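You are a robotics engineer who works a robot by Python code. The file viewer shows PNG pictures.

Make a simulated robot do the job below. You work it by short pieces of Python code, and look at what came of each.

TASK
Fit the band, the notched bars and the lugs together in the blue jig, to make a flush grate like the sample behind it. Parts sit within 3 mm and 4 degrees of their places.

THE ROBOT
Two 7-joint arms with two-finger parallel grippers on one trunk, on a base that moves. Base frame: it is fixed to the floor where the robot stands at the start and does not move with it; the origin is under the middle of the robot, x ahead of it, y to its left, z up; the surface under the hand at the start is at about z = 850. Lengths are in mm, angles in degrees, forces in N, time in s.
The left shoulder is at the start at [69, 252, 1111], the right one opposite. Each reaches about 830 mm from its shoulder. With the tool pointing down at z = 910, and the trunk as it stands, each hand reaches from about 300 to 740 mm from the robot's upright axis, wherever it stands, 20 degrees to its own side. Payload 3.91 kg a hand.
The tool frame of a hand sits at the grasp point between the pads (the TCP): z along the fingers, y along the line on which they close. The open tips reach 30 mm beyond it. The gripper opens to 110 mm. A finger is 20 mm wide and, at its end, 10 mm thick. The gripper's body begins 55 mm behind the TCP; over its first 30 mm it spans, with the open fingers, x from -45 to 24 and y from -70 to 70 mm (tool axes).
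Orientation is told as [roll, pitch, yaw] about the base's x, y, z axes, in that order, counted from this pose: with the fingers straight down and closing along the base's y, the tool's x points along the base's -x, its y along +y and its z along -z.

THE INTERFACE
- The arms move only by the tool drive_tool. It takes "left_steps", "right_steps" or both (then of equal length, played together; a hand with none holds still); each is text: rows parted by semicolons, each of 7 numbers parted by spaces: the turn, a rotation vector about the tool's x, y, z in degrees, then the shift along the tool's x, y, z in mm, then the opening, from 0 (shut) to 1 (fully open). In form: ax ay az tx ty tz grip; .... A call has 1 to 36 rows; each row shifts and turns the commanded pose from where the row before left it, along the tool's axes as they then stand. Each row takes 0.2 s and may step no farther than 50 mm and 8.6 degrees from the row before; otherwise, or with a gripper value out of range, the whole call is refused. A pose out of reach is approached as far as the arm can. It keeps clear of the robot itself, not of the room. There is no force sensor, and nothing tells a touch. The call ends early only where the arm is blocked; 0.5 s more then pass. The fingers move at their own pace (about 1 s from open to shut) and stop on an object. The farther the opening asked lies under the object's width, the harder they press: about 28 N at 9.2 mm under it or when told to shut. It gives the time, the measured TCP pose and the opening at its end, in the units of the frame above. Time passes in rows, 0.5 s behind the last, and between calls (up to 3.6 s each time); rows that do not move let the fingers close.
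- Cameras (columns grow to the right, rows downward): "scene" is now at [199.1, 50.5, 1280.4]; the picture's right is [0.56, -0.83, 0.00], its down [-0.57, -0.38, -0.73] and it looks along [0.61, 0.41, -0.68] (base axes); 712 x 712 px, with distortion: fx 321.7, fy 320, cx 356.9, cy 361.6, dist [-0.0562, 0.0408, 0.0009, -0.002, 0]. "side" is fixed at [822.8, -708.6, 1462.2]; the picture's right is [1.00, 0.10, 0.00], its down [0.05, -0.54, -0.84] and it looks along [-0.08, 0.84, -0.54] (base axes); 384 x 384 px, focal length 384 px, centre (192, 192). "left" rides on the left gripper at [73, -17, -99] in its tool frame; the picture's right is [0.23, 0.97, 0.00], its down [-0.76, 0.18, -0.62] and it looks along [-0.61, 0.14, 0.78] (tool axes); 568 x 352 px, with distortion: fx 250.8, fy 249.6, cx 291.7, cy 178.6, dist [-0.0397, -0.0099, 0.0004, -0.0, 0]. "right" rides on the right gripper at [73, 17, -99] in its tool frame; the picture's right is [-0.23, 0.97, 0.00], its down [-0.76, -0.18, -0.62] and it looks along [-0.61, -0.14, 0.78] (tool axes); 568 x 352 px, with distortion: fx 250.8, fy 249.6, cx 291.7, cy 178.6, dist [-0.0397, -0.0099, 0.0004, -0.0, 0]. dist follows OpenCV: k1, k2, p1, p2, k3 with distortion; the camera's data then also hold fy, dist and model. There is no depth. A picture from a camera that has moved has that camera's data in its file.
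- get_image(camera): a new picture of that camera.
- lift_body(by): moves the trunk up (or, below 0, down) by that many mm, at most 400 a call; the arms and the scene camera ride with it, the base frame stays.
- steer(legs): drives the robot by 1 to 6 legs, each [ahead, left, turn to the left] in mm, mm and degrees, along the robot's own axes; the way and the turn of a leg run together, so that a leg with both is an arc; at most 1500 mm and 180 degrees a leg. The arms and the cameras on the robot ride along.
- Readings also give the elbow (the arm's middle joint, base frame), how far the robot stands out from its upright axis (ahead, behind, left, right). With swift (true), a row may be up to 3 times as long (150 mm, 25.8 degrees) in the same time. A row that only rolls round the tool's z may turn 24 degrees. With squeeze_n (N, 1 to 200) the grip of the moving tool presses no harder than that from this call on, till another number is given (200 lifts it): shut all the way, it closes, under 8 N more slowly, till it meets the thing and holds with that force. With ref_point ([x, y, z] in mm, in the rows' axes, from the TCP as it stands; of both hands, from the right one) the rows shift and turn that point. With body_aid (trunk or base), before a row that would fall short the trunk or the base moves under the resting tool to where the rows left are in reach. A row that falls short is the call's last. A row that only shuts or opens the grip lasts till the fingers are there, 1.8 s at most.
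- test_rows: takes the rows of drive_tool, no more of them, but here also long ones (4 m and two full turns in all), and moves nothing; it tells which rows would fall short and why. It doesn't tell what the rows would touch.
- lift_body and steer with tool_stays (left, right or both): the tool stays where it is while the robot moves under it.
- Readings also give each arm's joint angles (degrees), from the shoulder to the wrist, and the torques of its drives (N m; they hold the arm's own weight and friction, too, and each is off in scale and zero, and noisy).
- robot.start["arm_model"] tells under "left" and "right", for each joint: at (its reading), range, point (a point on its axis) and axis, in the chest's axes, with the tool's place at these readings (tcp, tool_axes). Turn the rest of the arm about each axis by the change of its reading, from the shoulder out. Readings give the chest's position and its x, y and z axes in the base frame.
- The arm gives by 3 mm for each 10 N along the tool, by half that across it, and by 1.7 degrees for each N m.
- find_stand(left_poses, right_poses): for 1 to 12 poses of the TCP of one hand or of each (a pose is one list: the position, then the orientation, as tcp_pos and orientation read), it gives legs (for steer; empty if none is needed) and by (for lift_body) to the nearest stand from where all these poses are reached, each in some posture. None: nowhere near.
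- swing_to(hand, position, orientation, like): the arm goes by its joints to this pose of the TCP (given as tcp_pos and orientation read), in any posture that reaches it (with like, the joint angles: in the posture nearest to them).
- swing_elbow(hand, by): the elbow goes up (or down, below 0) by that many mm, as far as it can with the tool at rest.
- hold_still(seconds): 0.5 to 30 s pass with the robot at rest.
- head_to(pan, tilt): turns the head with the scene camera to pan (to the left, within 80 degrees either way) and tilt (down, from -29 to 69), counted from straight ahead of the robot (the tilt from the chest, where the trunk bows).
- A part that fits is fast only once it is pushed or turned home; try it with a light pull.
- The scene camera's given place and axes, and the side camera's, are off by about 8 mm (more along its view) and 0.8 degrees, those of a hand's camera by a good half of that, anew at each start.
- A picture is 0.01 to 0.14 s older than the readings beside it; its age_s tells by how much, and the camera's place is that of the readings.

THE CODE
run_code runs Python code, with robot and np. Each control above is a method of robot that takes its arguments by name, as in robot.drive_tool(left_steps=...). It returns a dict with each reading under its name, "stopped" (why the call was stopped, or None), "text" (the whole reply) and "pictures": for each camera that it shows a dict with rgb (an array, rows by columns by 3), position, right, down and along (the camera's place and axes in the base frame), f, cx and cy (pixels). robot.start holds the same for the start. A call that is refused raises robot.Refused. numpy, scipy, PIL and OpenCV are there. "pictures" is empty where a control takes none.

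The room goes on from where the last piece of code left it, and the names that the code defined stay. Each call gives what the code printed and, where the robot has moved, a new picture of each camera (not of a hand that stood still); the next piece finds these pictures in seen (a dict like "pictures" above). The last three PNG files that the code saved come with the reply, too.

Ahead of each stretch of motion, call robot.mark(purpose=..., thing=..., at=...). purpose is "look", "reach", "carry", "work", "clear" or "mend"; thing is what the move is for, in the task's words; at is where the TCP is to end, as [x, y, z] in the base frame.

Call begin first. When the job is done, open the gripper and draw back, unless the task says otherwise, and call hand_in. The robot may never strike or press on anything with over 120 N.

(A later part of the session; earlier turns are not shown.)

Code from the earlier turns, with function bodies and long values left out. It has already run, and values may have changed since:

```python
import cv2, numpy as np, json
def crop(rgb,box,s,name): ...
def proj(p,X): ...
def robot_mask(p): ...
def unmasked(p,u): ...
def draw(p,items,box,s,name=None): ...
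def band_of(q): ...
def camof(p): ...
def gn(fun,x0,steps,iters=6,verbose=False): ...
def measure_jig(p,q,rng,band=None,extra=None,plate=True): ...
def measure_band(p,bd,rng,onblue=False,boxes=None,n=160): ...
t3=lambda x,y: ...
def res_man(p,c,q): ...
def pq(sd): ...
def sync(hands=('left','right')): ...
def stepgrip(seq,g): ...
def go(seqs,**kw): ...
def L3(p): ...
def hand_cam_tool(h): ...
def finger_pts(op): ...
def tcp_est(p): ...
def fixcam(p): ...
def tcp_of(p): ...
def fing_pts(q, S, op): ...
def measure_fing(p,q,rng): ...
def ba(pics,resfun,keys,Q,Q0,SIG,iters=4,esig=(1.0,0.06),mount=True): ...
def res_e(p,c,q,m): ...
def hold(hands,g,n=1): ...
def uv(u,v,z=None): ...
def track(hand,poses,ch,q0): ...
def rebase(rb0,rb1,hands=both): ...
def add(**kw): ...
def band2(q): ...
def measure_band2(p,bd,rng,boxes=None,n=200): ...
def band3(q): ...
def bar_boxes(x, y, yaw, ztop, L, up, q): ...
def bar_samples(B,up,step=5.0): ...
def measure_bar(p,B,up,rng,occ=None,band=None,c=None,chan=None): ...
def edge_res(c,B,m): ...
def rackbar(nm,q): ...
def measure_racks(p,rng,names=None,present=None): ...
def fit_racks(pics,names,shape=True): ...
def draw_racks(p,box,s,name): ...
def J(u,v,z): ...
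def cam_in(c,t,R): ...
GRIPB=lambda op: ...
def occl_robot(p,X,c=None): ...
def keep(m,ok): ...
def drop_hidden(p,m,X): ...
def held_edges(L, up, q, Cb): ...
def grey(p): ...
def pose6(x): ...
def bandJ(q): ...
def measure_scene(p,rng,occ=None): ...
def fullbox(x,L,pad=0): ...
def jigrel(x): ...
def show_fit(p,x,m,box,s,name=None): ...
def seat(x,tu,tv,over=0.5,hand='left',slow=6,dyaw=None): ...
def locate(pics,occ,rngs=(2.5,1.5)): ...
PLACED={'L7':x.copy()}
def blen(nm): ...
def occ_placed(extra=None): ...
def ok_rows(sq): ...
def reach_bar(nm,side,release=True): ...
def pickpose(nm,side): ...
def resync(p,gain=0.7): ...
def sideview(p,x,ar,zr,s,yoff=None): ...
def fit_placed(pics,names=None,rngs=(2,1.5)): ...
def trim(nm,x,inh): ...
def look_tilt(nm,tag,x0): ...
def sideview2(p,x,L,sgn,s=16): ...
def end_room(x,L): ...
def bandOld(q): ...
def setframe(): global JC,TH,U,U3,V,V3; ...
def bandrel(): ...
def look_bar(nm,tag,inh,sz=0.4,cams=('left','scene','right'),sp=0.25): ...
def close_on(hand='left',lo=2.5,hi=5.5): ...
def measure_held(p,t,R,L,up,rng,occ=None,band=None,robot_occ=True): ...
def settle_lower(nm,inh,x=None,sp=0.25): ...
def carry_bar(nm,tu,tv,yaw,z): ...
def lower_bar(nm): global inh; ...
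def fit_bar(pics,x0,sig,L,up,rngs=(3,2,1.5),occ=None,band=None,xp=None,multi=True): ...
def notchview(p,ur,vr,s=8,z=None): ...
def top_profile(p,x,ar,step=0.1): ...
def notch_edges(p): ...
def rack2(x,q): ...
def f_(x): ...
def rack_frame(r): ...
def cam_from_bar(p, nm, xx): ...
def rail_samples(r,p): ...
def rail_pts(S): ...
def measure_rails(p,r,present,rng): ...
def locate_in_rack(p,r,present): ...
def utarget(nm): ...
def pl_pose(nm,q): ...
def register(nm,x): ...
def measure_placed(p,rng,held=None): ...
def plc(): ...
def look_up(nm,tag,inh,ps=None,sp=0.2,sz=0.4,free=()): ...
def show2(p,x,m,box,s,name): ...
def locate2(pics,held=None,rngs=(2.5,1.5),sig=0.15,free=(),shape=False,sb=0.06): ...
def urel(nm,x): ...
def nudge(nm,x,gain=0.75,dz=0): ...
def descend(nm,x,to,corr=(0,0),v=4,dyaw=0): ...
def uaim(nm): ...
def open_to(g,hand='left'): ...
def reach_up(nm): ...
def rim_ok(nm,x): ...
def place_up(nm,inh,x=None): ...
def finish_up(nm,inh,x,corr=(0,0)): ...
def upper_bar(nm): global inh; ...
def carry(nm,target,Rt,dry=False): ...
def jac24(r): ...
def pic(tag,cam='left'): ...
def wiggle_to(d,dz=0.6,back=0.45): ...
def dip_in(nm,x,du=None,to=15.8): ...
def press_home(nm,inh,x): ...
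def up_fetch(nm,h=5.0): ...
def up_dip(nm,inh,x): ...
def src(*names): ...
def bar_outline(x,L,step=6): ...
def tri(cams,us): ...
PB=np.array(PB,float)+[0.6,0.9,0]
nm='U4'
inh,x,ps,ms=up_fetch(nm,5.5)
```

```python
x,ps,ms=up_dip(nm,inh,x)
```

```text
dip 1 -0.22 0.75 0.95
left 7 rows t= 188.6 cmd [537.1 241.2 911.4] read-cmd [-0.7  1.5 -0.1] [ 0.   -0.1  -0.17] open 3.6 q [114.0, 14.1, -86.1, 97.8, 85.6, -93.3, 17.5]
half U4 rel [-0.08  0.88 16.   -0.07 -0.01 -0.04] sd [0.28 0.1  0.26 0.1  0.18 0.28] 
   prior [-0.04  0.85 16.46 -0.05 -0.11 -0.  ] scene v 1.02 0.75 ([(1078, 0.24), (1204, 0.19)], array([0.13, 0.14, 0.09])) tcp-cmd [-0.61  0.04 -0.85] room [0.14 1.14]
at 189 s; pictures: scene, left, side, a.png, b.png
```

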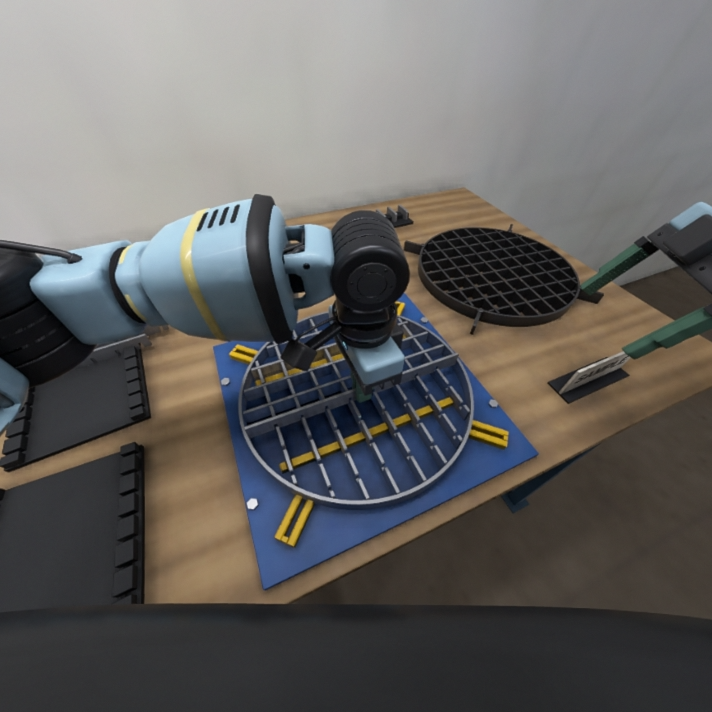

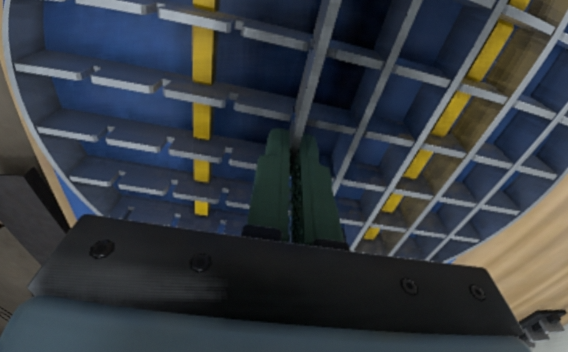

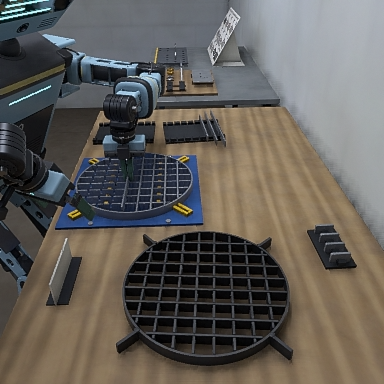

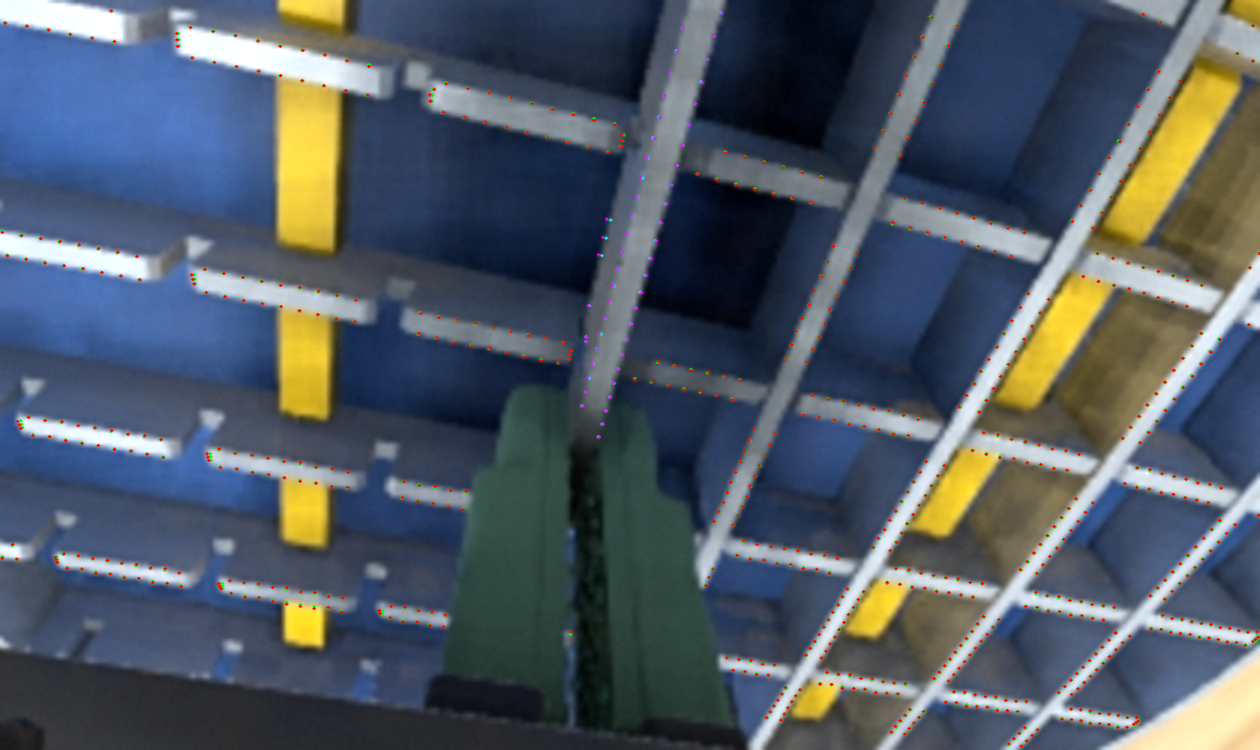

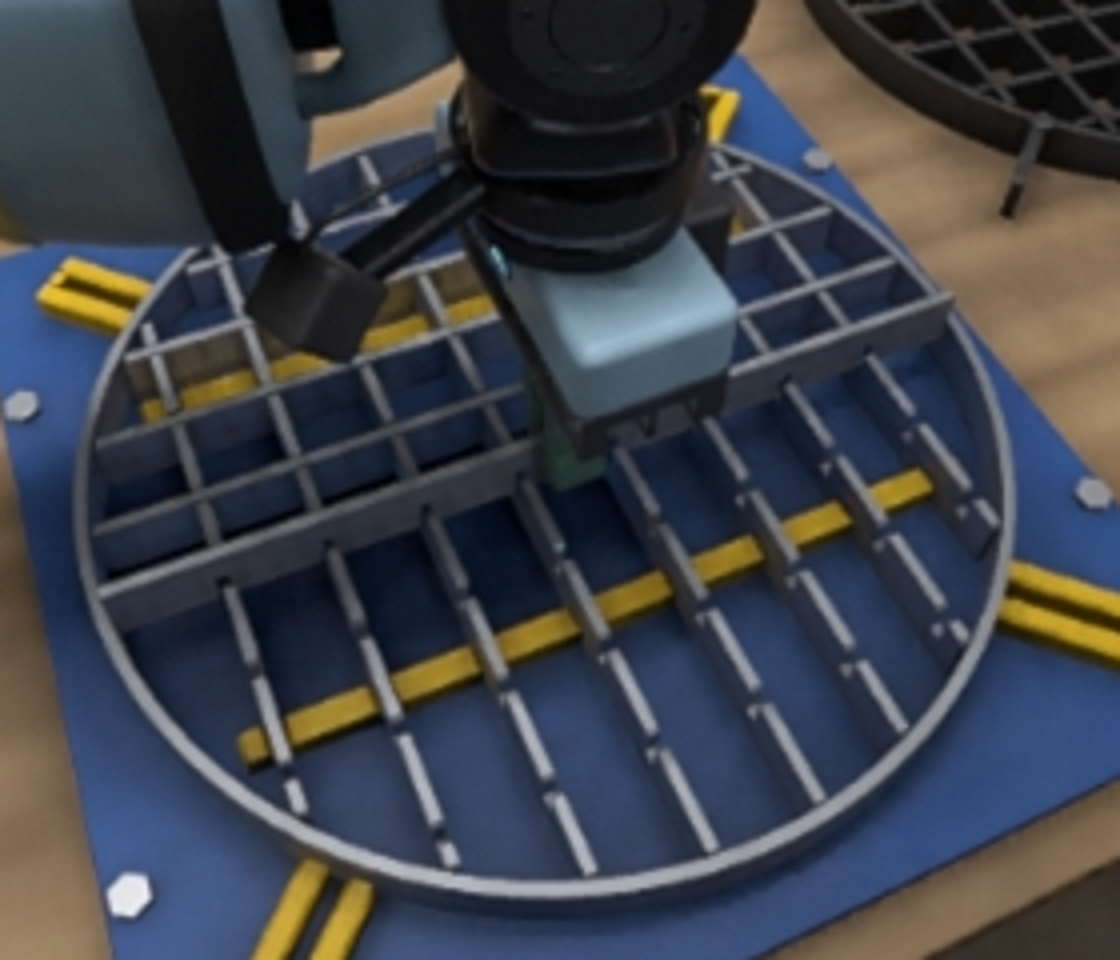

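```python
press_home(nm,inh,x)
```

```text
left 5 rows t= 189.9 cmd [537.1 240.8 894. ] read-cmd [-0.2  1.8  0.3] [-0.26 -0.04 -0.07] open 3.6 q [112.4, 14.2, -87.0, 97.6, 83.9, -92.0, 17.3]
down U4 rel [ 0.18  0.5  -0.52 -0.04 -0.1  -0.  ] sd [0.28 0.1  0.3  0.09 0.19 0.3 ] 
   prior [ 0.2   0.48 -0.12 -0.04 -0.34 -0.02] scene v 0.62 0.74 ([(898, 0.24), (1192, 0.19)], array([0.13, 0.18, 0.1 ])) tcp-cmd [-0.37  0.13 -0.02] room [0.54 0.77]
L5(-0.17 0.26 -0.04)  L7(-0.18 0.15 -0.05)  L4(-0.61 0.62 0.07)  L6(-0.50 0.40 0.14)  L2(-0.40 0.43 0.04)  L0(-0.38 0.32 0.13)  L3(-0.58 0.44 0.12)  L1(-0.58 0.36 0.10)  U4(0.18 0.50 -0.04)  U1(-0.59 -0.37 0.05)  U3(-0.58 0.37 -0.13)  U2(-0.59 0.40 0.09)  U0(-0.58 0.05 -0.04) band [0.33 0.35]
at 190 s; pictures: scene, left, side, a.png, b.png
```

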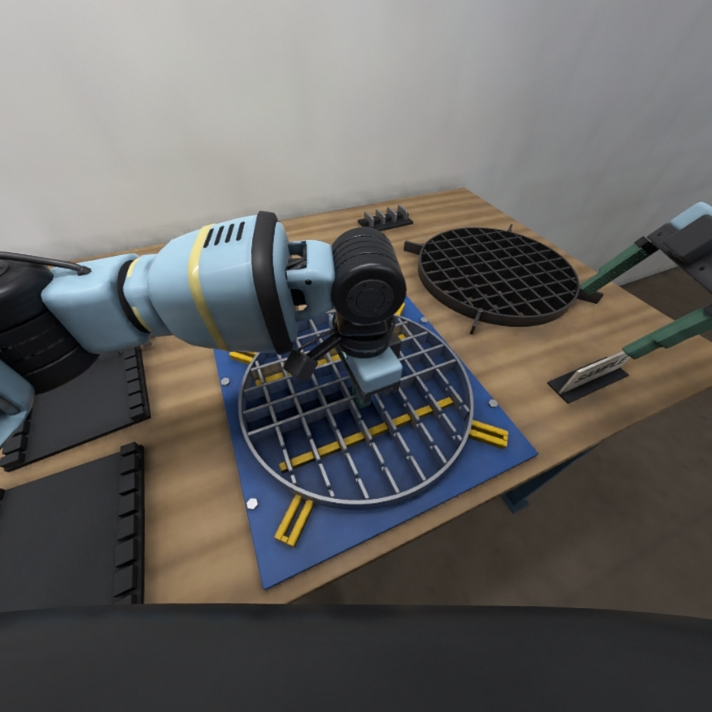

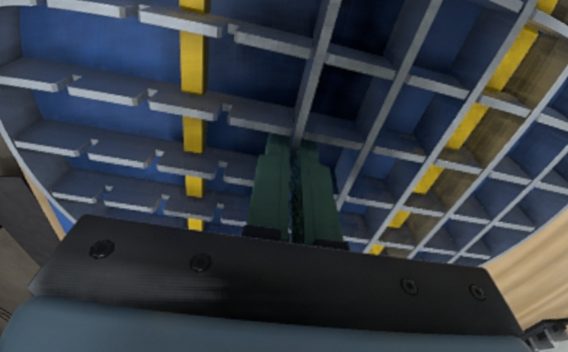

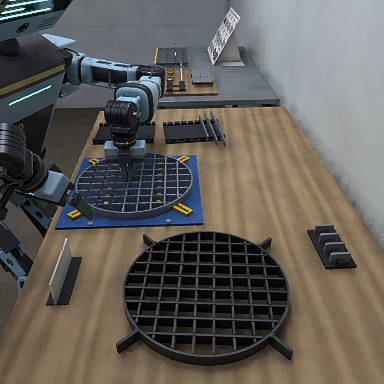

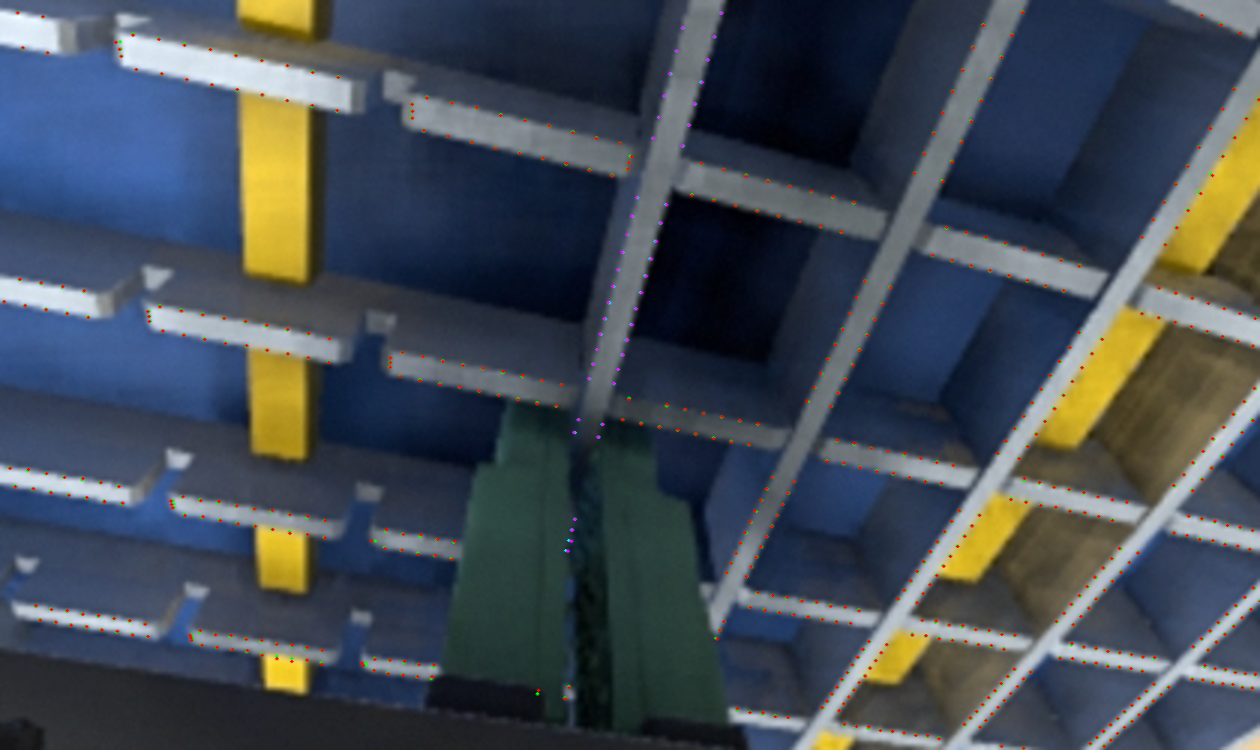

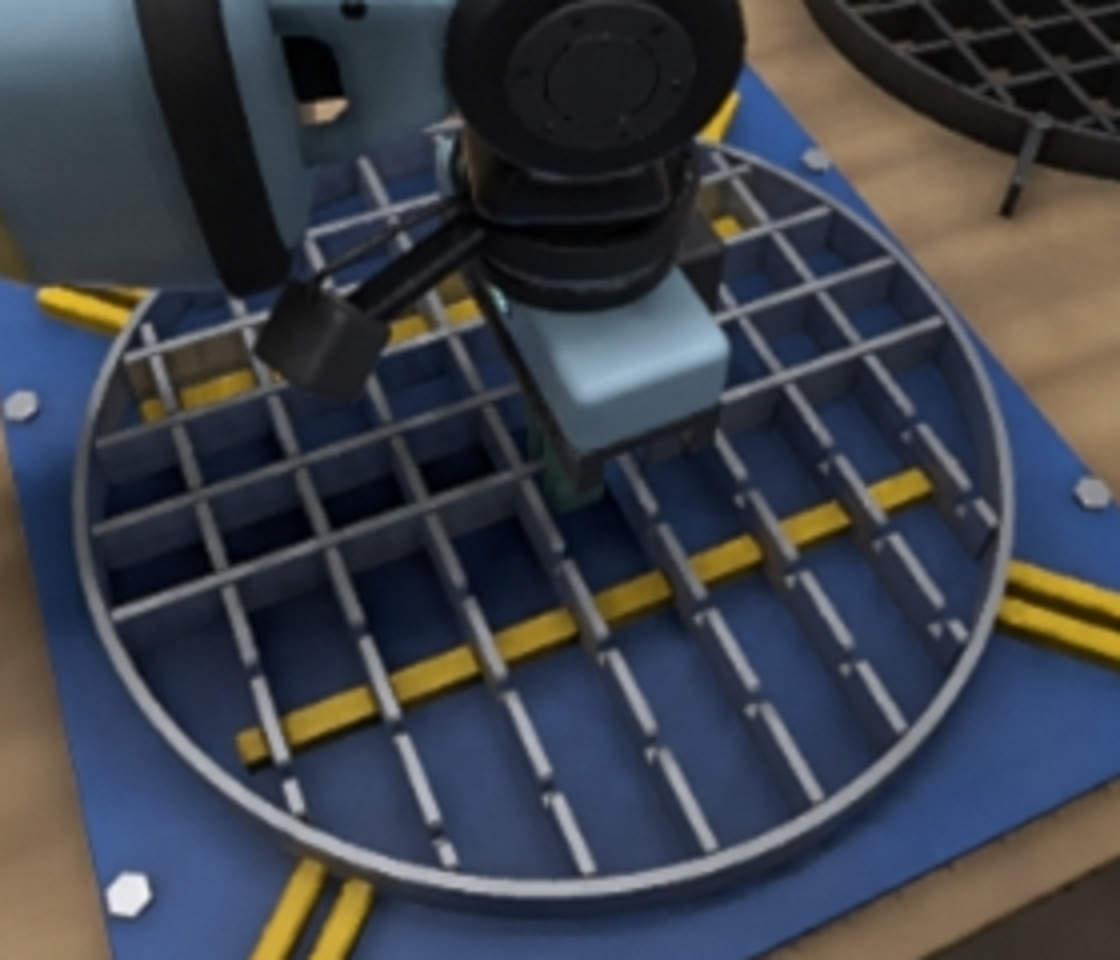

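```python
UT=-0.3
nm='U5'; inh,x,ps,ms=up_fetch(nm,5.5)
```

```text
left 1 rows t= 190.7 cmd [536.9 240.9 894. ] read-cmd [ 0.1  1.4 -1.2] [-0.16 -0.02  0.13] open 17.0 q [112.3, 14.3, -87.1, 97.8, 83.8, -91.9, 17.4]
left 17 rows t= 194.5 cmd [727.2 662.  896.1] read-cmd [-1.4  1.5 -0.9] [0.27 0.16 0.09] open 17.0 q [109.8, 65.8, -82.1, 87.3, 86.4, -89.7, -39.5]
rack [(25, 0.01), (37, -0.0)] 0.26 [ 0.2  -1.21 -0.41 -0.04 -0.02  0.1 ] inh [-0.72  0.22 11.24] tcp-cmd [-0.93 -0.27 -1.76]
left 1 rows t= 195.1 cmd [727.2 662.  896.1] read-cmd [-1.5  1.6 -0.8] [0.17 0.14 0.09] open 3.5 q [109.8, 65.8, -82.1, 87.3, 86.4, -89.7, -39.5]
left 19 rows t= 199.0 cmd [429.8 227.1 924.7] read-cmd [ 1.   1.2 -0.4] [-0.23  0.17  0.03] open 3.5 q [115.5, 7.5, -86.4, 110.2, 87.9, -93.9, 36.6]
hover U5 rel [ 0.41  0.19 28.8   0.07 -0.23 -0.16] sd [0.29 0.1  0.38 0.1  0.2  0.28] 
   prior [ 0.53  0.21 28.84  0.06 -0.22 -0.11] scene v 0.21 2.0 ([(1043, 0.31), (338, 0.21)], array([0.13, 0.17, 0.15])) tcp-cmd [ 0.56 -0.03 -1.74] room [0.6  0.49]
at 199 s; pictures: scene, left, side, c.png, a.png, b.png
```

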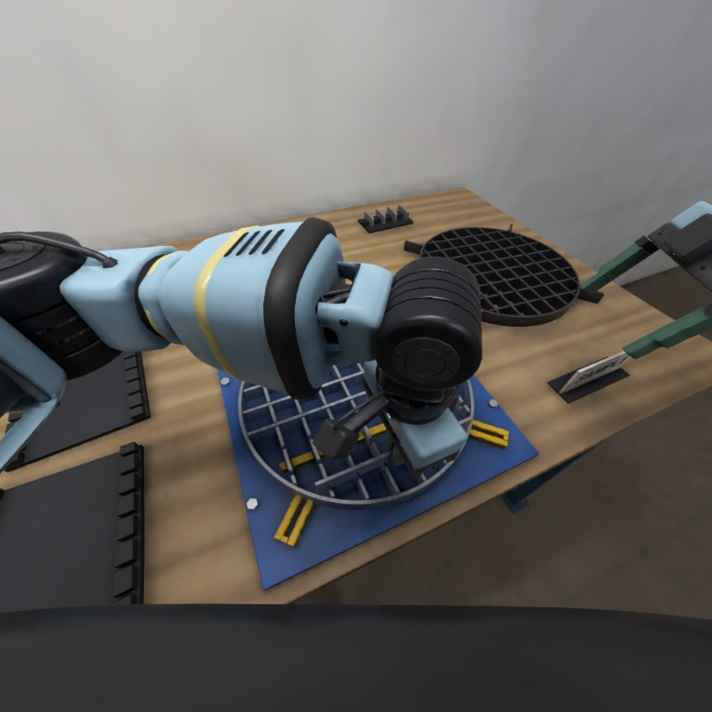

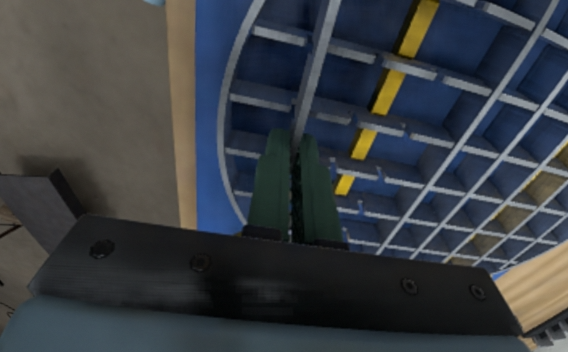

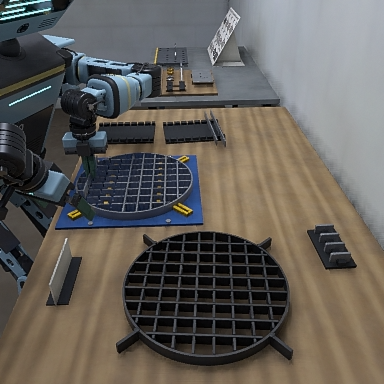

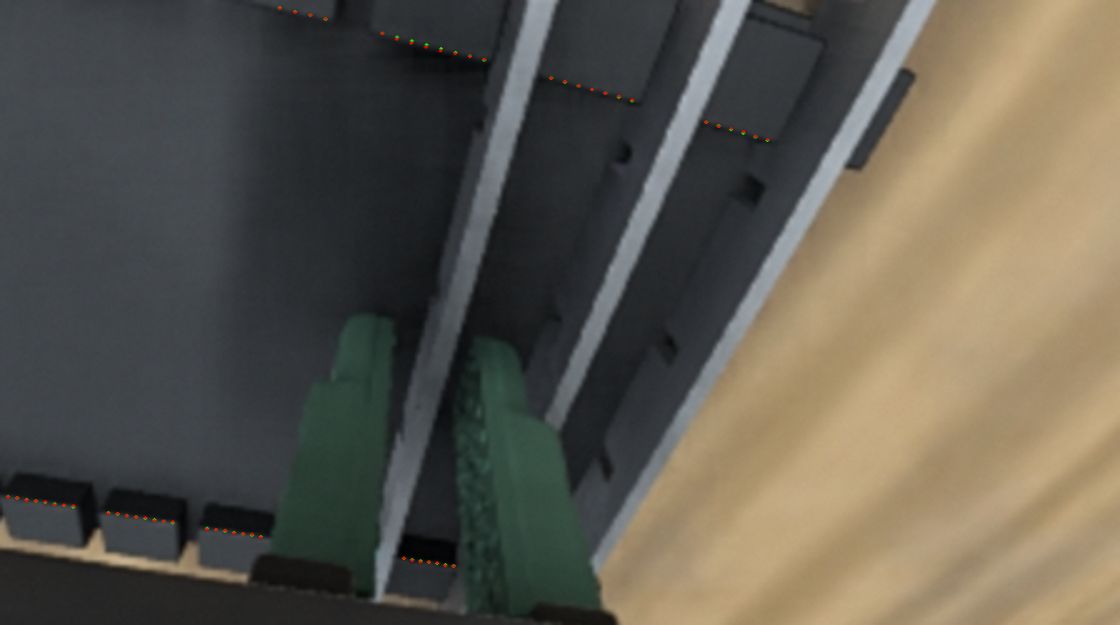

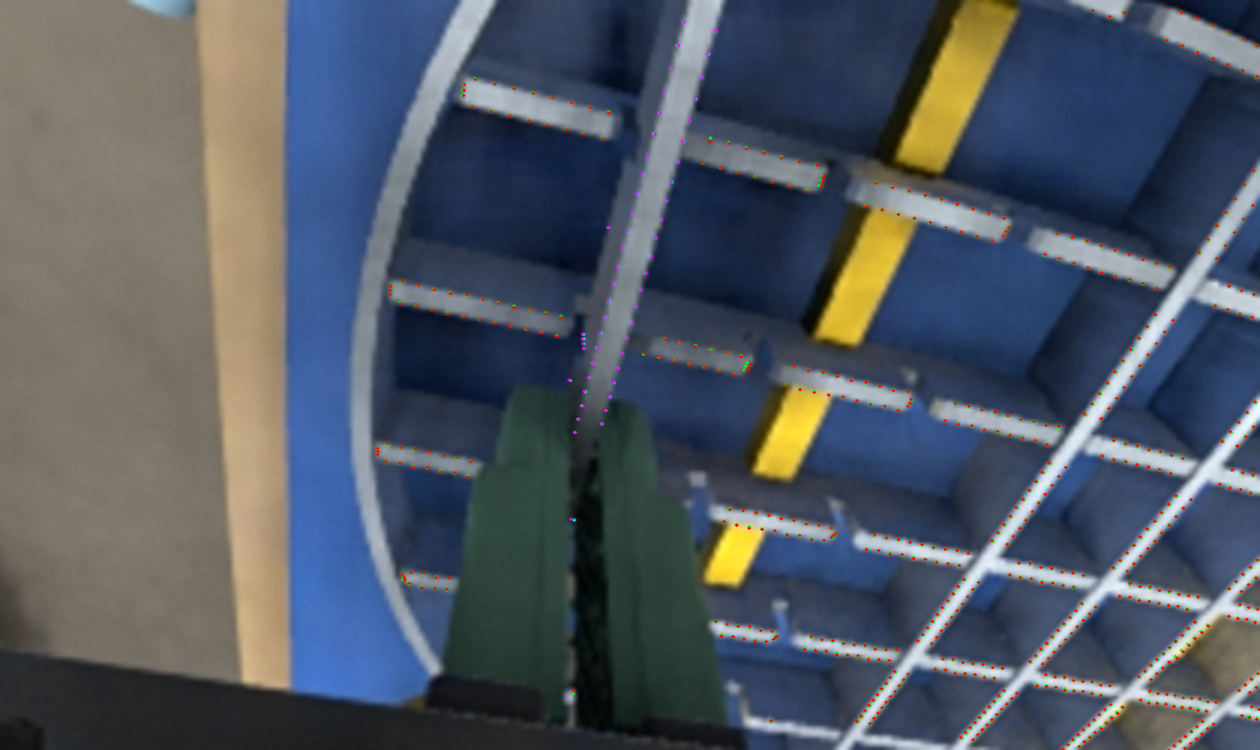

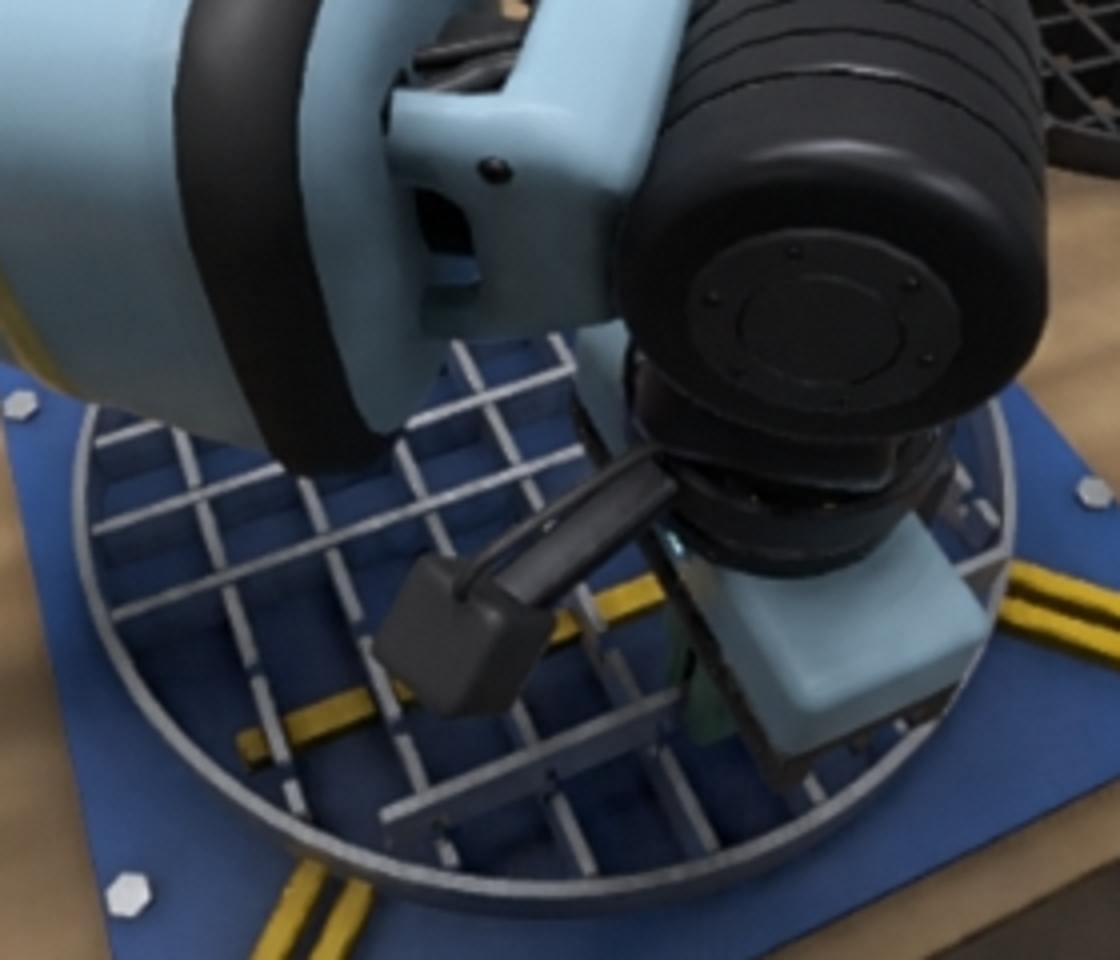

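```python
def up_dip(nm,inh,x,du=None):
    o=dip_in(nm,x,du)
    x,ps,ms=look_up(nm,'half',inh,sp=0.8,sz=0.6)
    show2(ps[0],x,ms[0],(100,0,520,250),3.0,'a.png'); crop(ps[1]['rgb'],(220,280,500,520),4,'b.png')
    return x,ps,ms
x,ps,ms=up_dip(nm,inh,x,du=0.15)
```

```text
dip 1 -0.56 0.7 0.15
left 7 rows t= 200.8 cmd [430.  227.3 911.2] read-cmd [-0.1  1.1 -1.4] [-0.35  0.15  0.03] open 3.5 q [114.3, 7.6, -87.5, 110.1, 86.4, -93.1, 36.5]
half U5 rel [ 0.27  0.43 15.53  0.08 -0.16 -0.16] sd [0.3  0.12 0.55 0.1  0.67 0.3 ] 
   prior [ 0.4   0.43 15.69  0.08 -0.18 -0.16] scene v 0.43 2.0 ([(920, 0.29), (290, 0.23)], array([0.12, 0.17, 0.14])) tcp-cmd [ 0.28  0.03 -1.39] room [0.31 0.6 ]
at 201 s; pictures: scene, left, side, a.png, b.png
```

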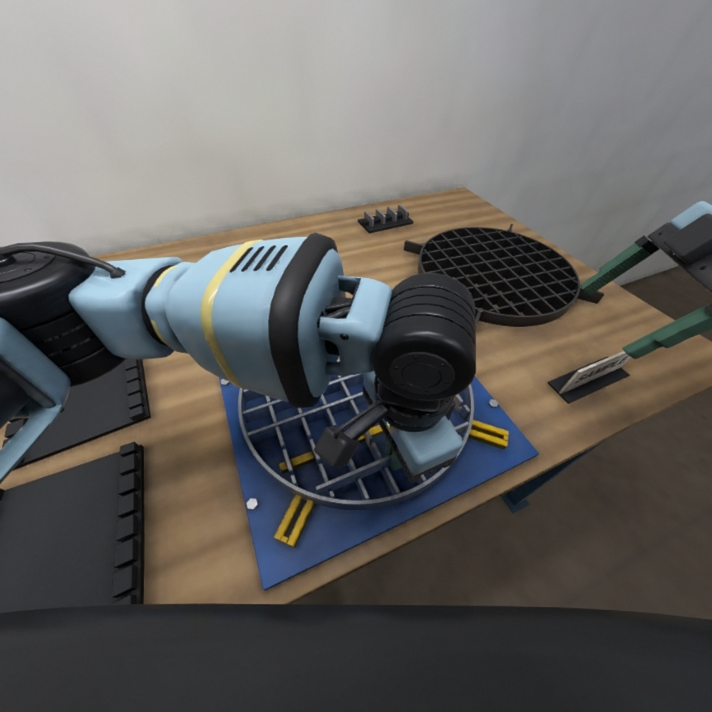

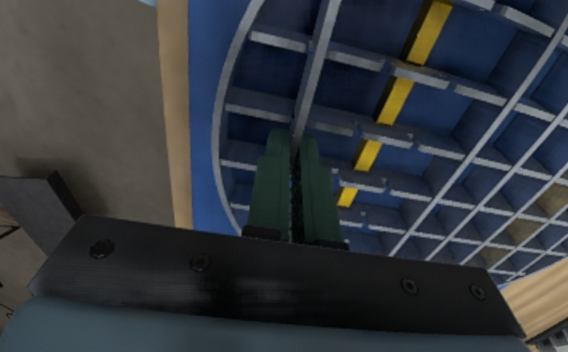

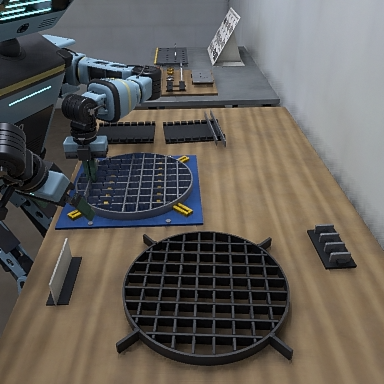

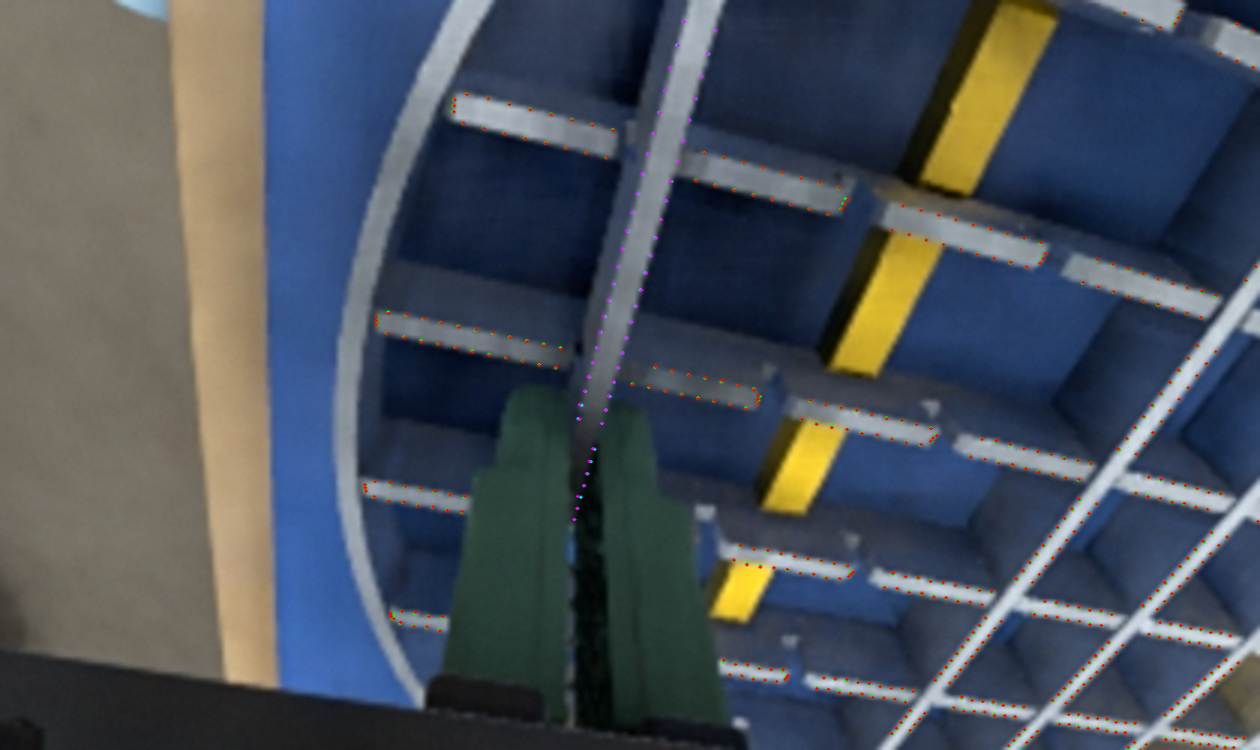

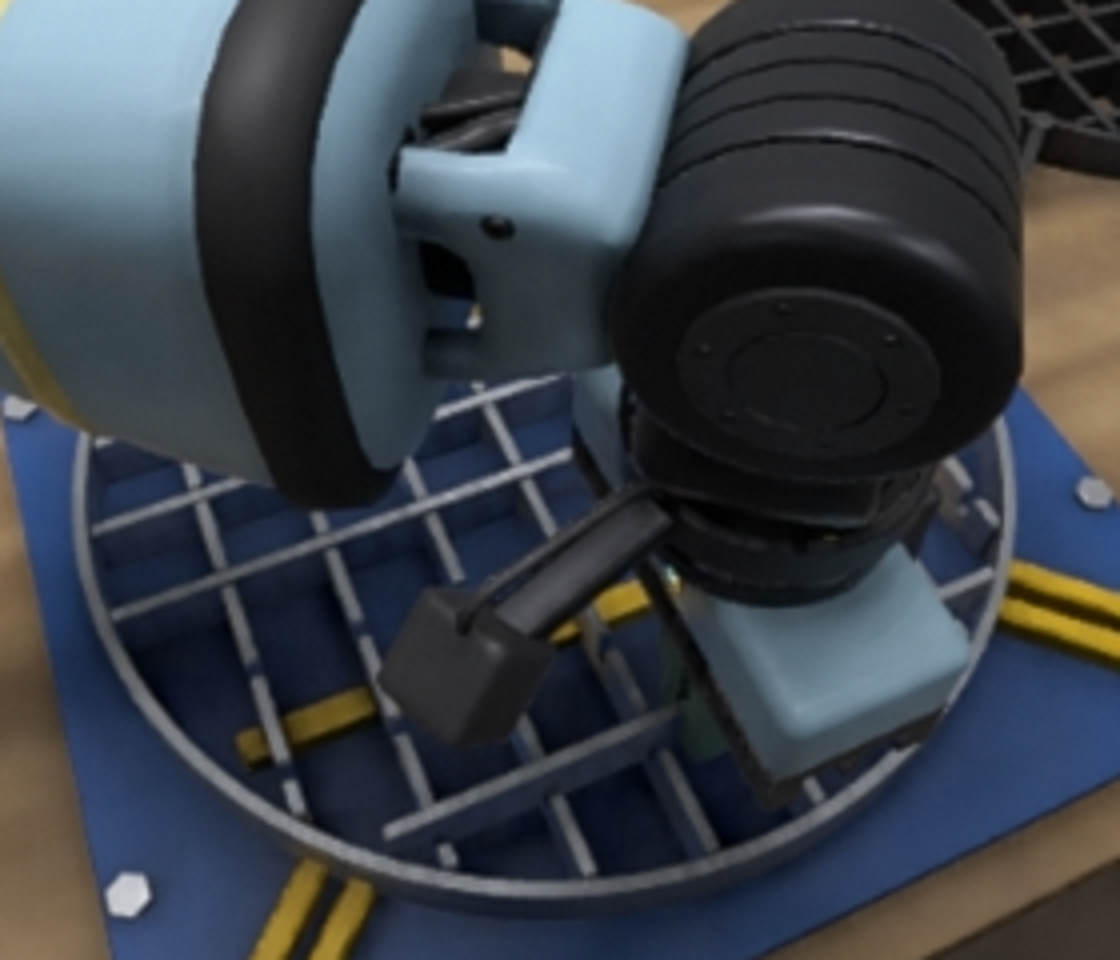

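```python
press_home(nm,inh,x)
p=pic('down'+nm,'scene'); draw(p,[(proj(camof(p),bar_outline(PLACED[nm],blen(nm),10)),(0,255,0))],(290,395,490,520),6.5,'b.png')
```

```text
left 5 rows t= 202.0 cmd [430.  227.3 894.3] read-cmd [-1.1  0.8  0.5] [-0.18  0.08  0.03] open 3.5 q [112.9, 7.3, -89.1, 109.8, 84.5, -92.4, 36.5]
down U5 rel [-0.6   0.29 -0.07  0.07  0.14  0.07] sd [0.3  0.13 0.69 0.1  0.54 0.3 ] 
   prior [-0.51  0.29  0.1   0.07  0.13  0.07] scene v 0.29 2.0 ([(757, 0.29), (245, 0.23)], array([0.12, 0.25, 0.14])) tcp-cmd [-0.64 -0.3  -0.05] room [-0.25 -0.07]
L5(-0.17 0.26 -0.04)  L7(-0.18 0.42 -0.01)  L4(-0.60 0.67 -0.01)  L6(-0.53 0.56 0.10)  L2(-0.43 0.50 0.09)  L0(-0.33 0.56 0.17)  L3(-0.73 0.63 0.11)  L1(-0.52 0.40 0.10)  U5(-0.60 0.29 0.07)  U4(-0.37 0.50 -0.03)  U1(-0.87 -0.37 0.04)  U3(-0.68 0.37 -0.13)  U2(-0.67 0.40 0.08)  U0(-0.59 0.05 -0.05) band [0.28 0.31]
at 202 s; pictures: scene, left, side, a.png, b.png
```

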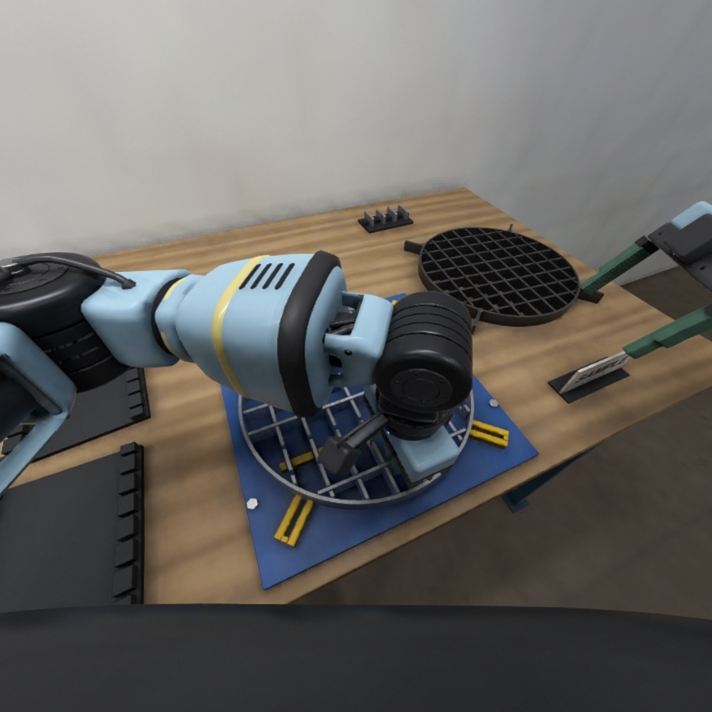

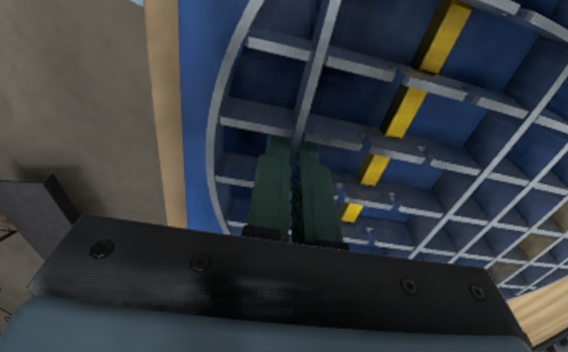

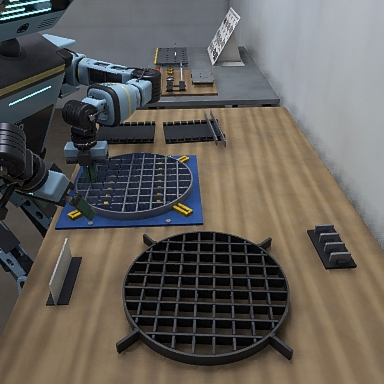

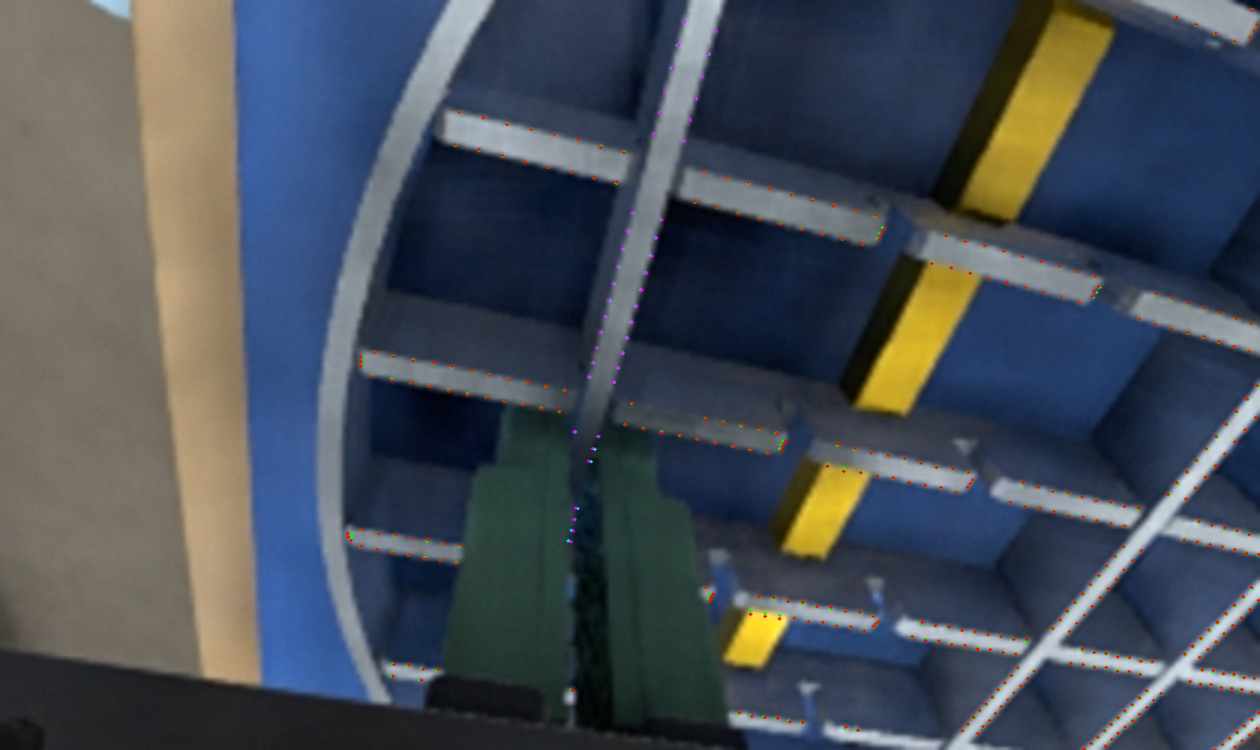

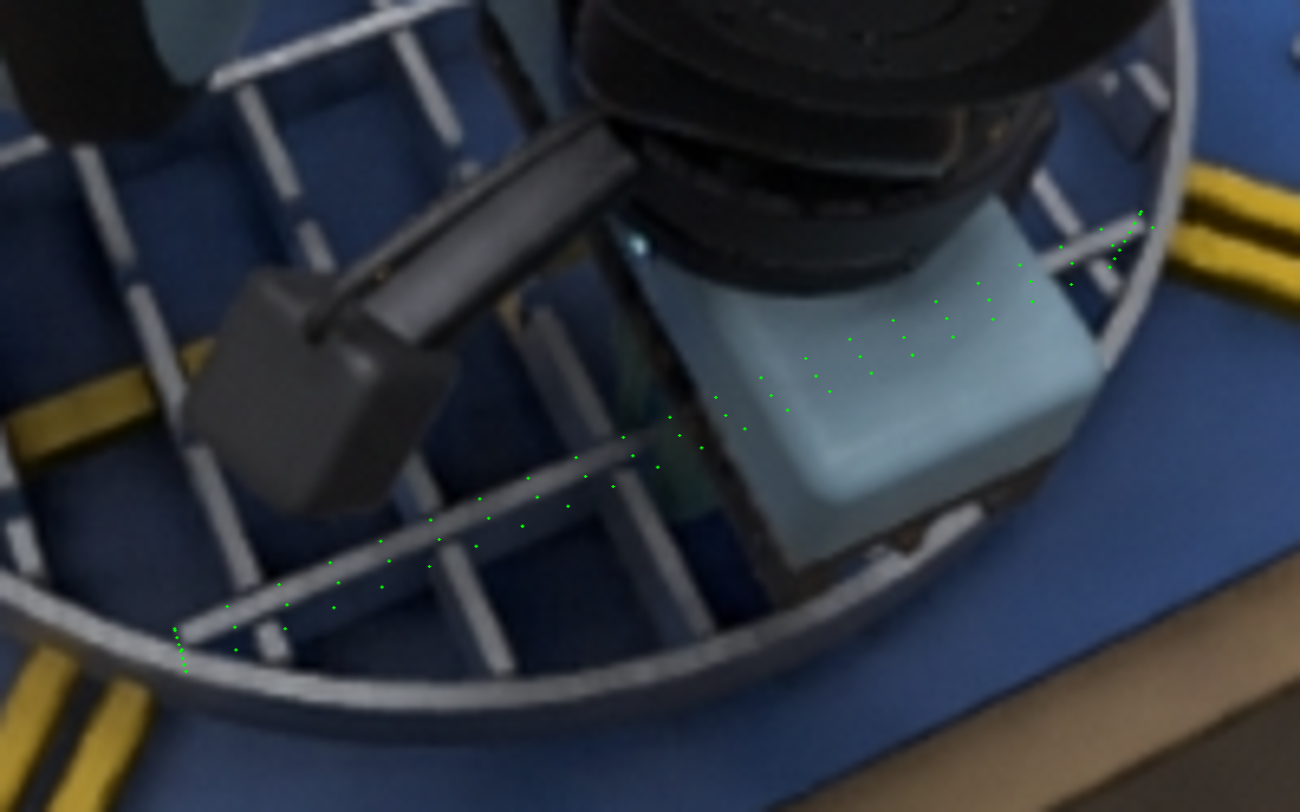

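```python
UT=-0.35
nm='U6'; inh,x,ps,ms=up_fetch(nm,6.0)
draw(ps[1],[(proj(camof(ps[1]),bar_outline(x,blen(nm),10)),(0,255,0))],(260,370,490,510),5.5,'b.png')
```

```text
left 1 rows t= 202.6 cmd [429.6 227.1 894.3] read-cmd [ 0.5  1.1 -2.1] [-0.18  0.08  0.03] open 16.9 q [112.8, 7.3, -89.3, 109.8, 84.3, -92.2, 36.5]
left 18 rows t= 206.7 cmd [753.5 668.1 902.1] read-cmd [-2.   2.9 -1.3] [-0.14  0.17  0.19] open 16.9 q [110.4, 62.2, -81.0, 79.1, 86.0, -90.8, -44.1]
rack [(18, 0.01), (48, 0.04)] 0.27 [ 1.1  -1.42 -0.5   0.   -0.02  0.04] inh [-1.   -0.4  17.34] tcp-cmd [-0.38  0.21 -1.67]
left 1 rows t= 207.2 cmd [753.5 668.1 902.1] read-cmd [-2.1  3.  -1.4] [-0.14  0.17  0.09] open 3.7 q [110.4, 62.3, -81.0, 79.1, 86.0, -90.8, -44.2]
left 19 rows t= 211.1 cmd [465.3 232.4 931.3] read-cmd [0.4 2.  0.6] [-0.31  0.06  0.33] open 3.4 q [116.3, 10.6, -85.9, 107.0, 88.6, -94.0, 30.7]
hover U6 rel [ 0.66  1.23 30.97  0.26 -0.31 -0.05] sd [0.28 0.1  0.36 0.09 0.18 0.3 ] 
   prior [ 0.74  1.21 30.98  0.3  -0.35 -0.05] scene v 1.71 0.72 ([(1325, 0.25), (679, 0.16)], array([0.14, 0.16, 0.12])) tcp-cmd [ 0.66  1.01 -0.1 ] room [-0.01  1.98]
at 211 s; pictures: scene, left, side, c.png, a.png, b.png
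```

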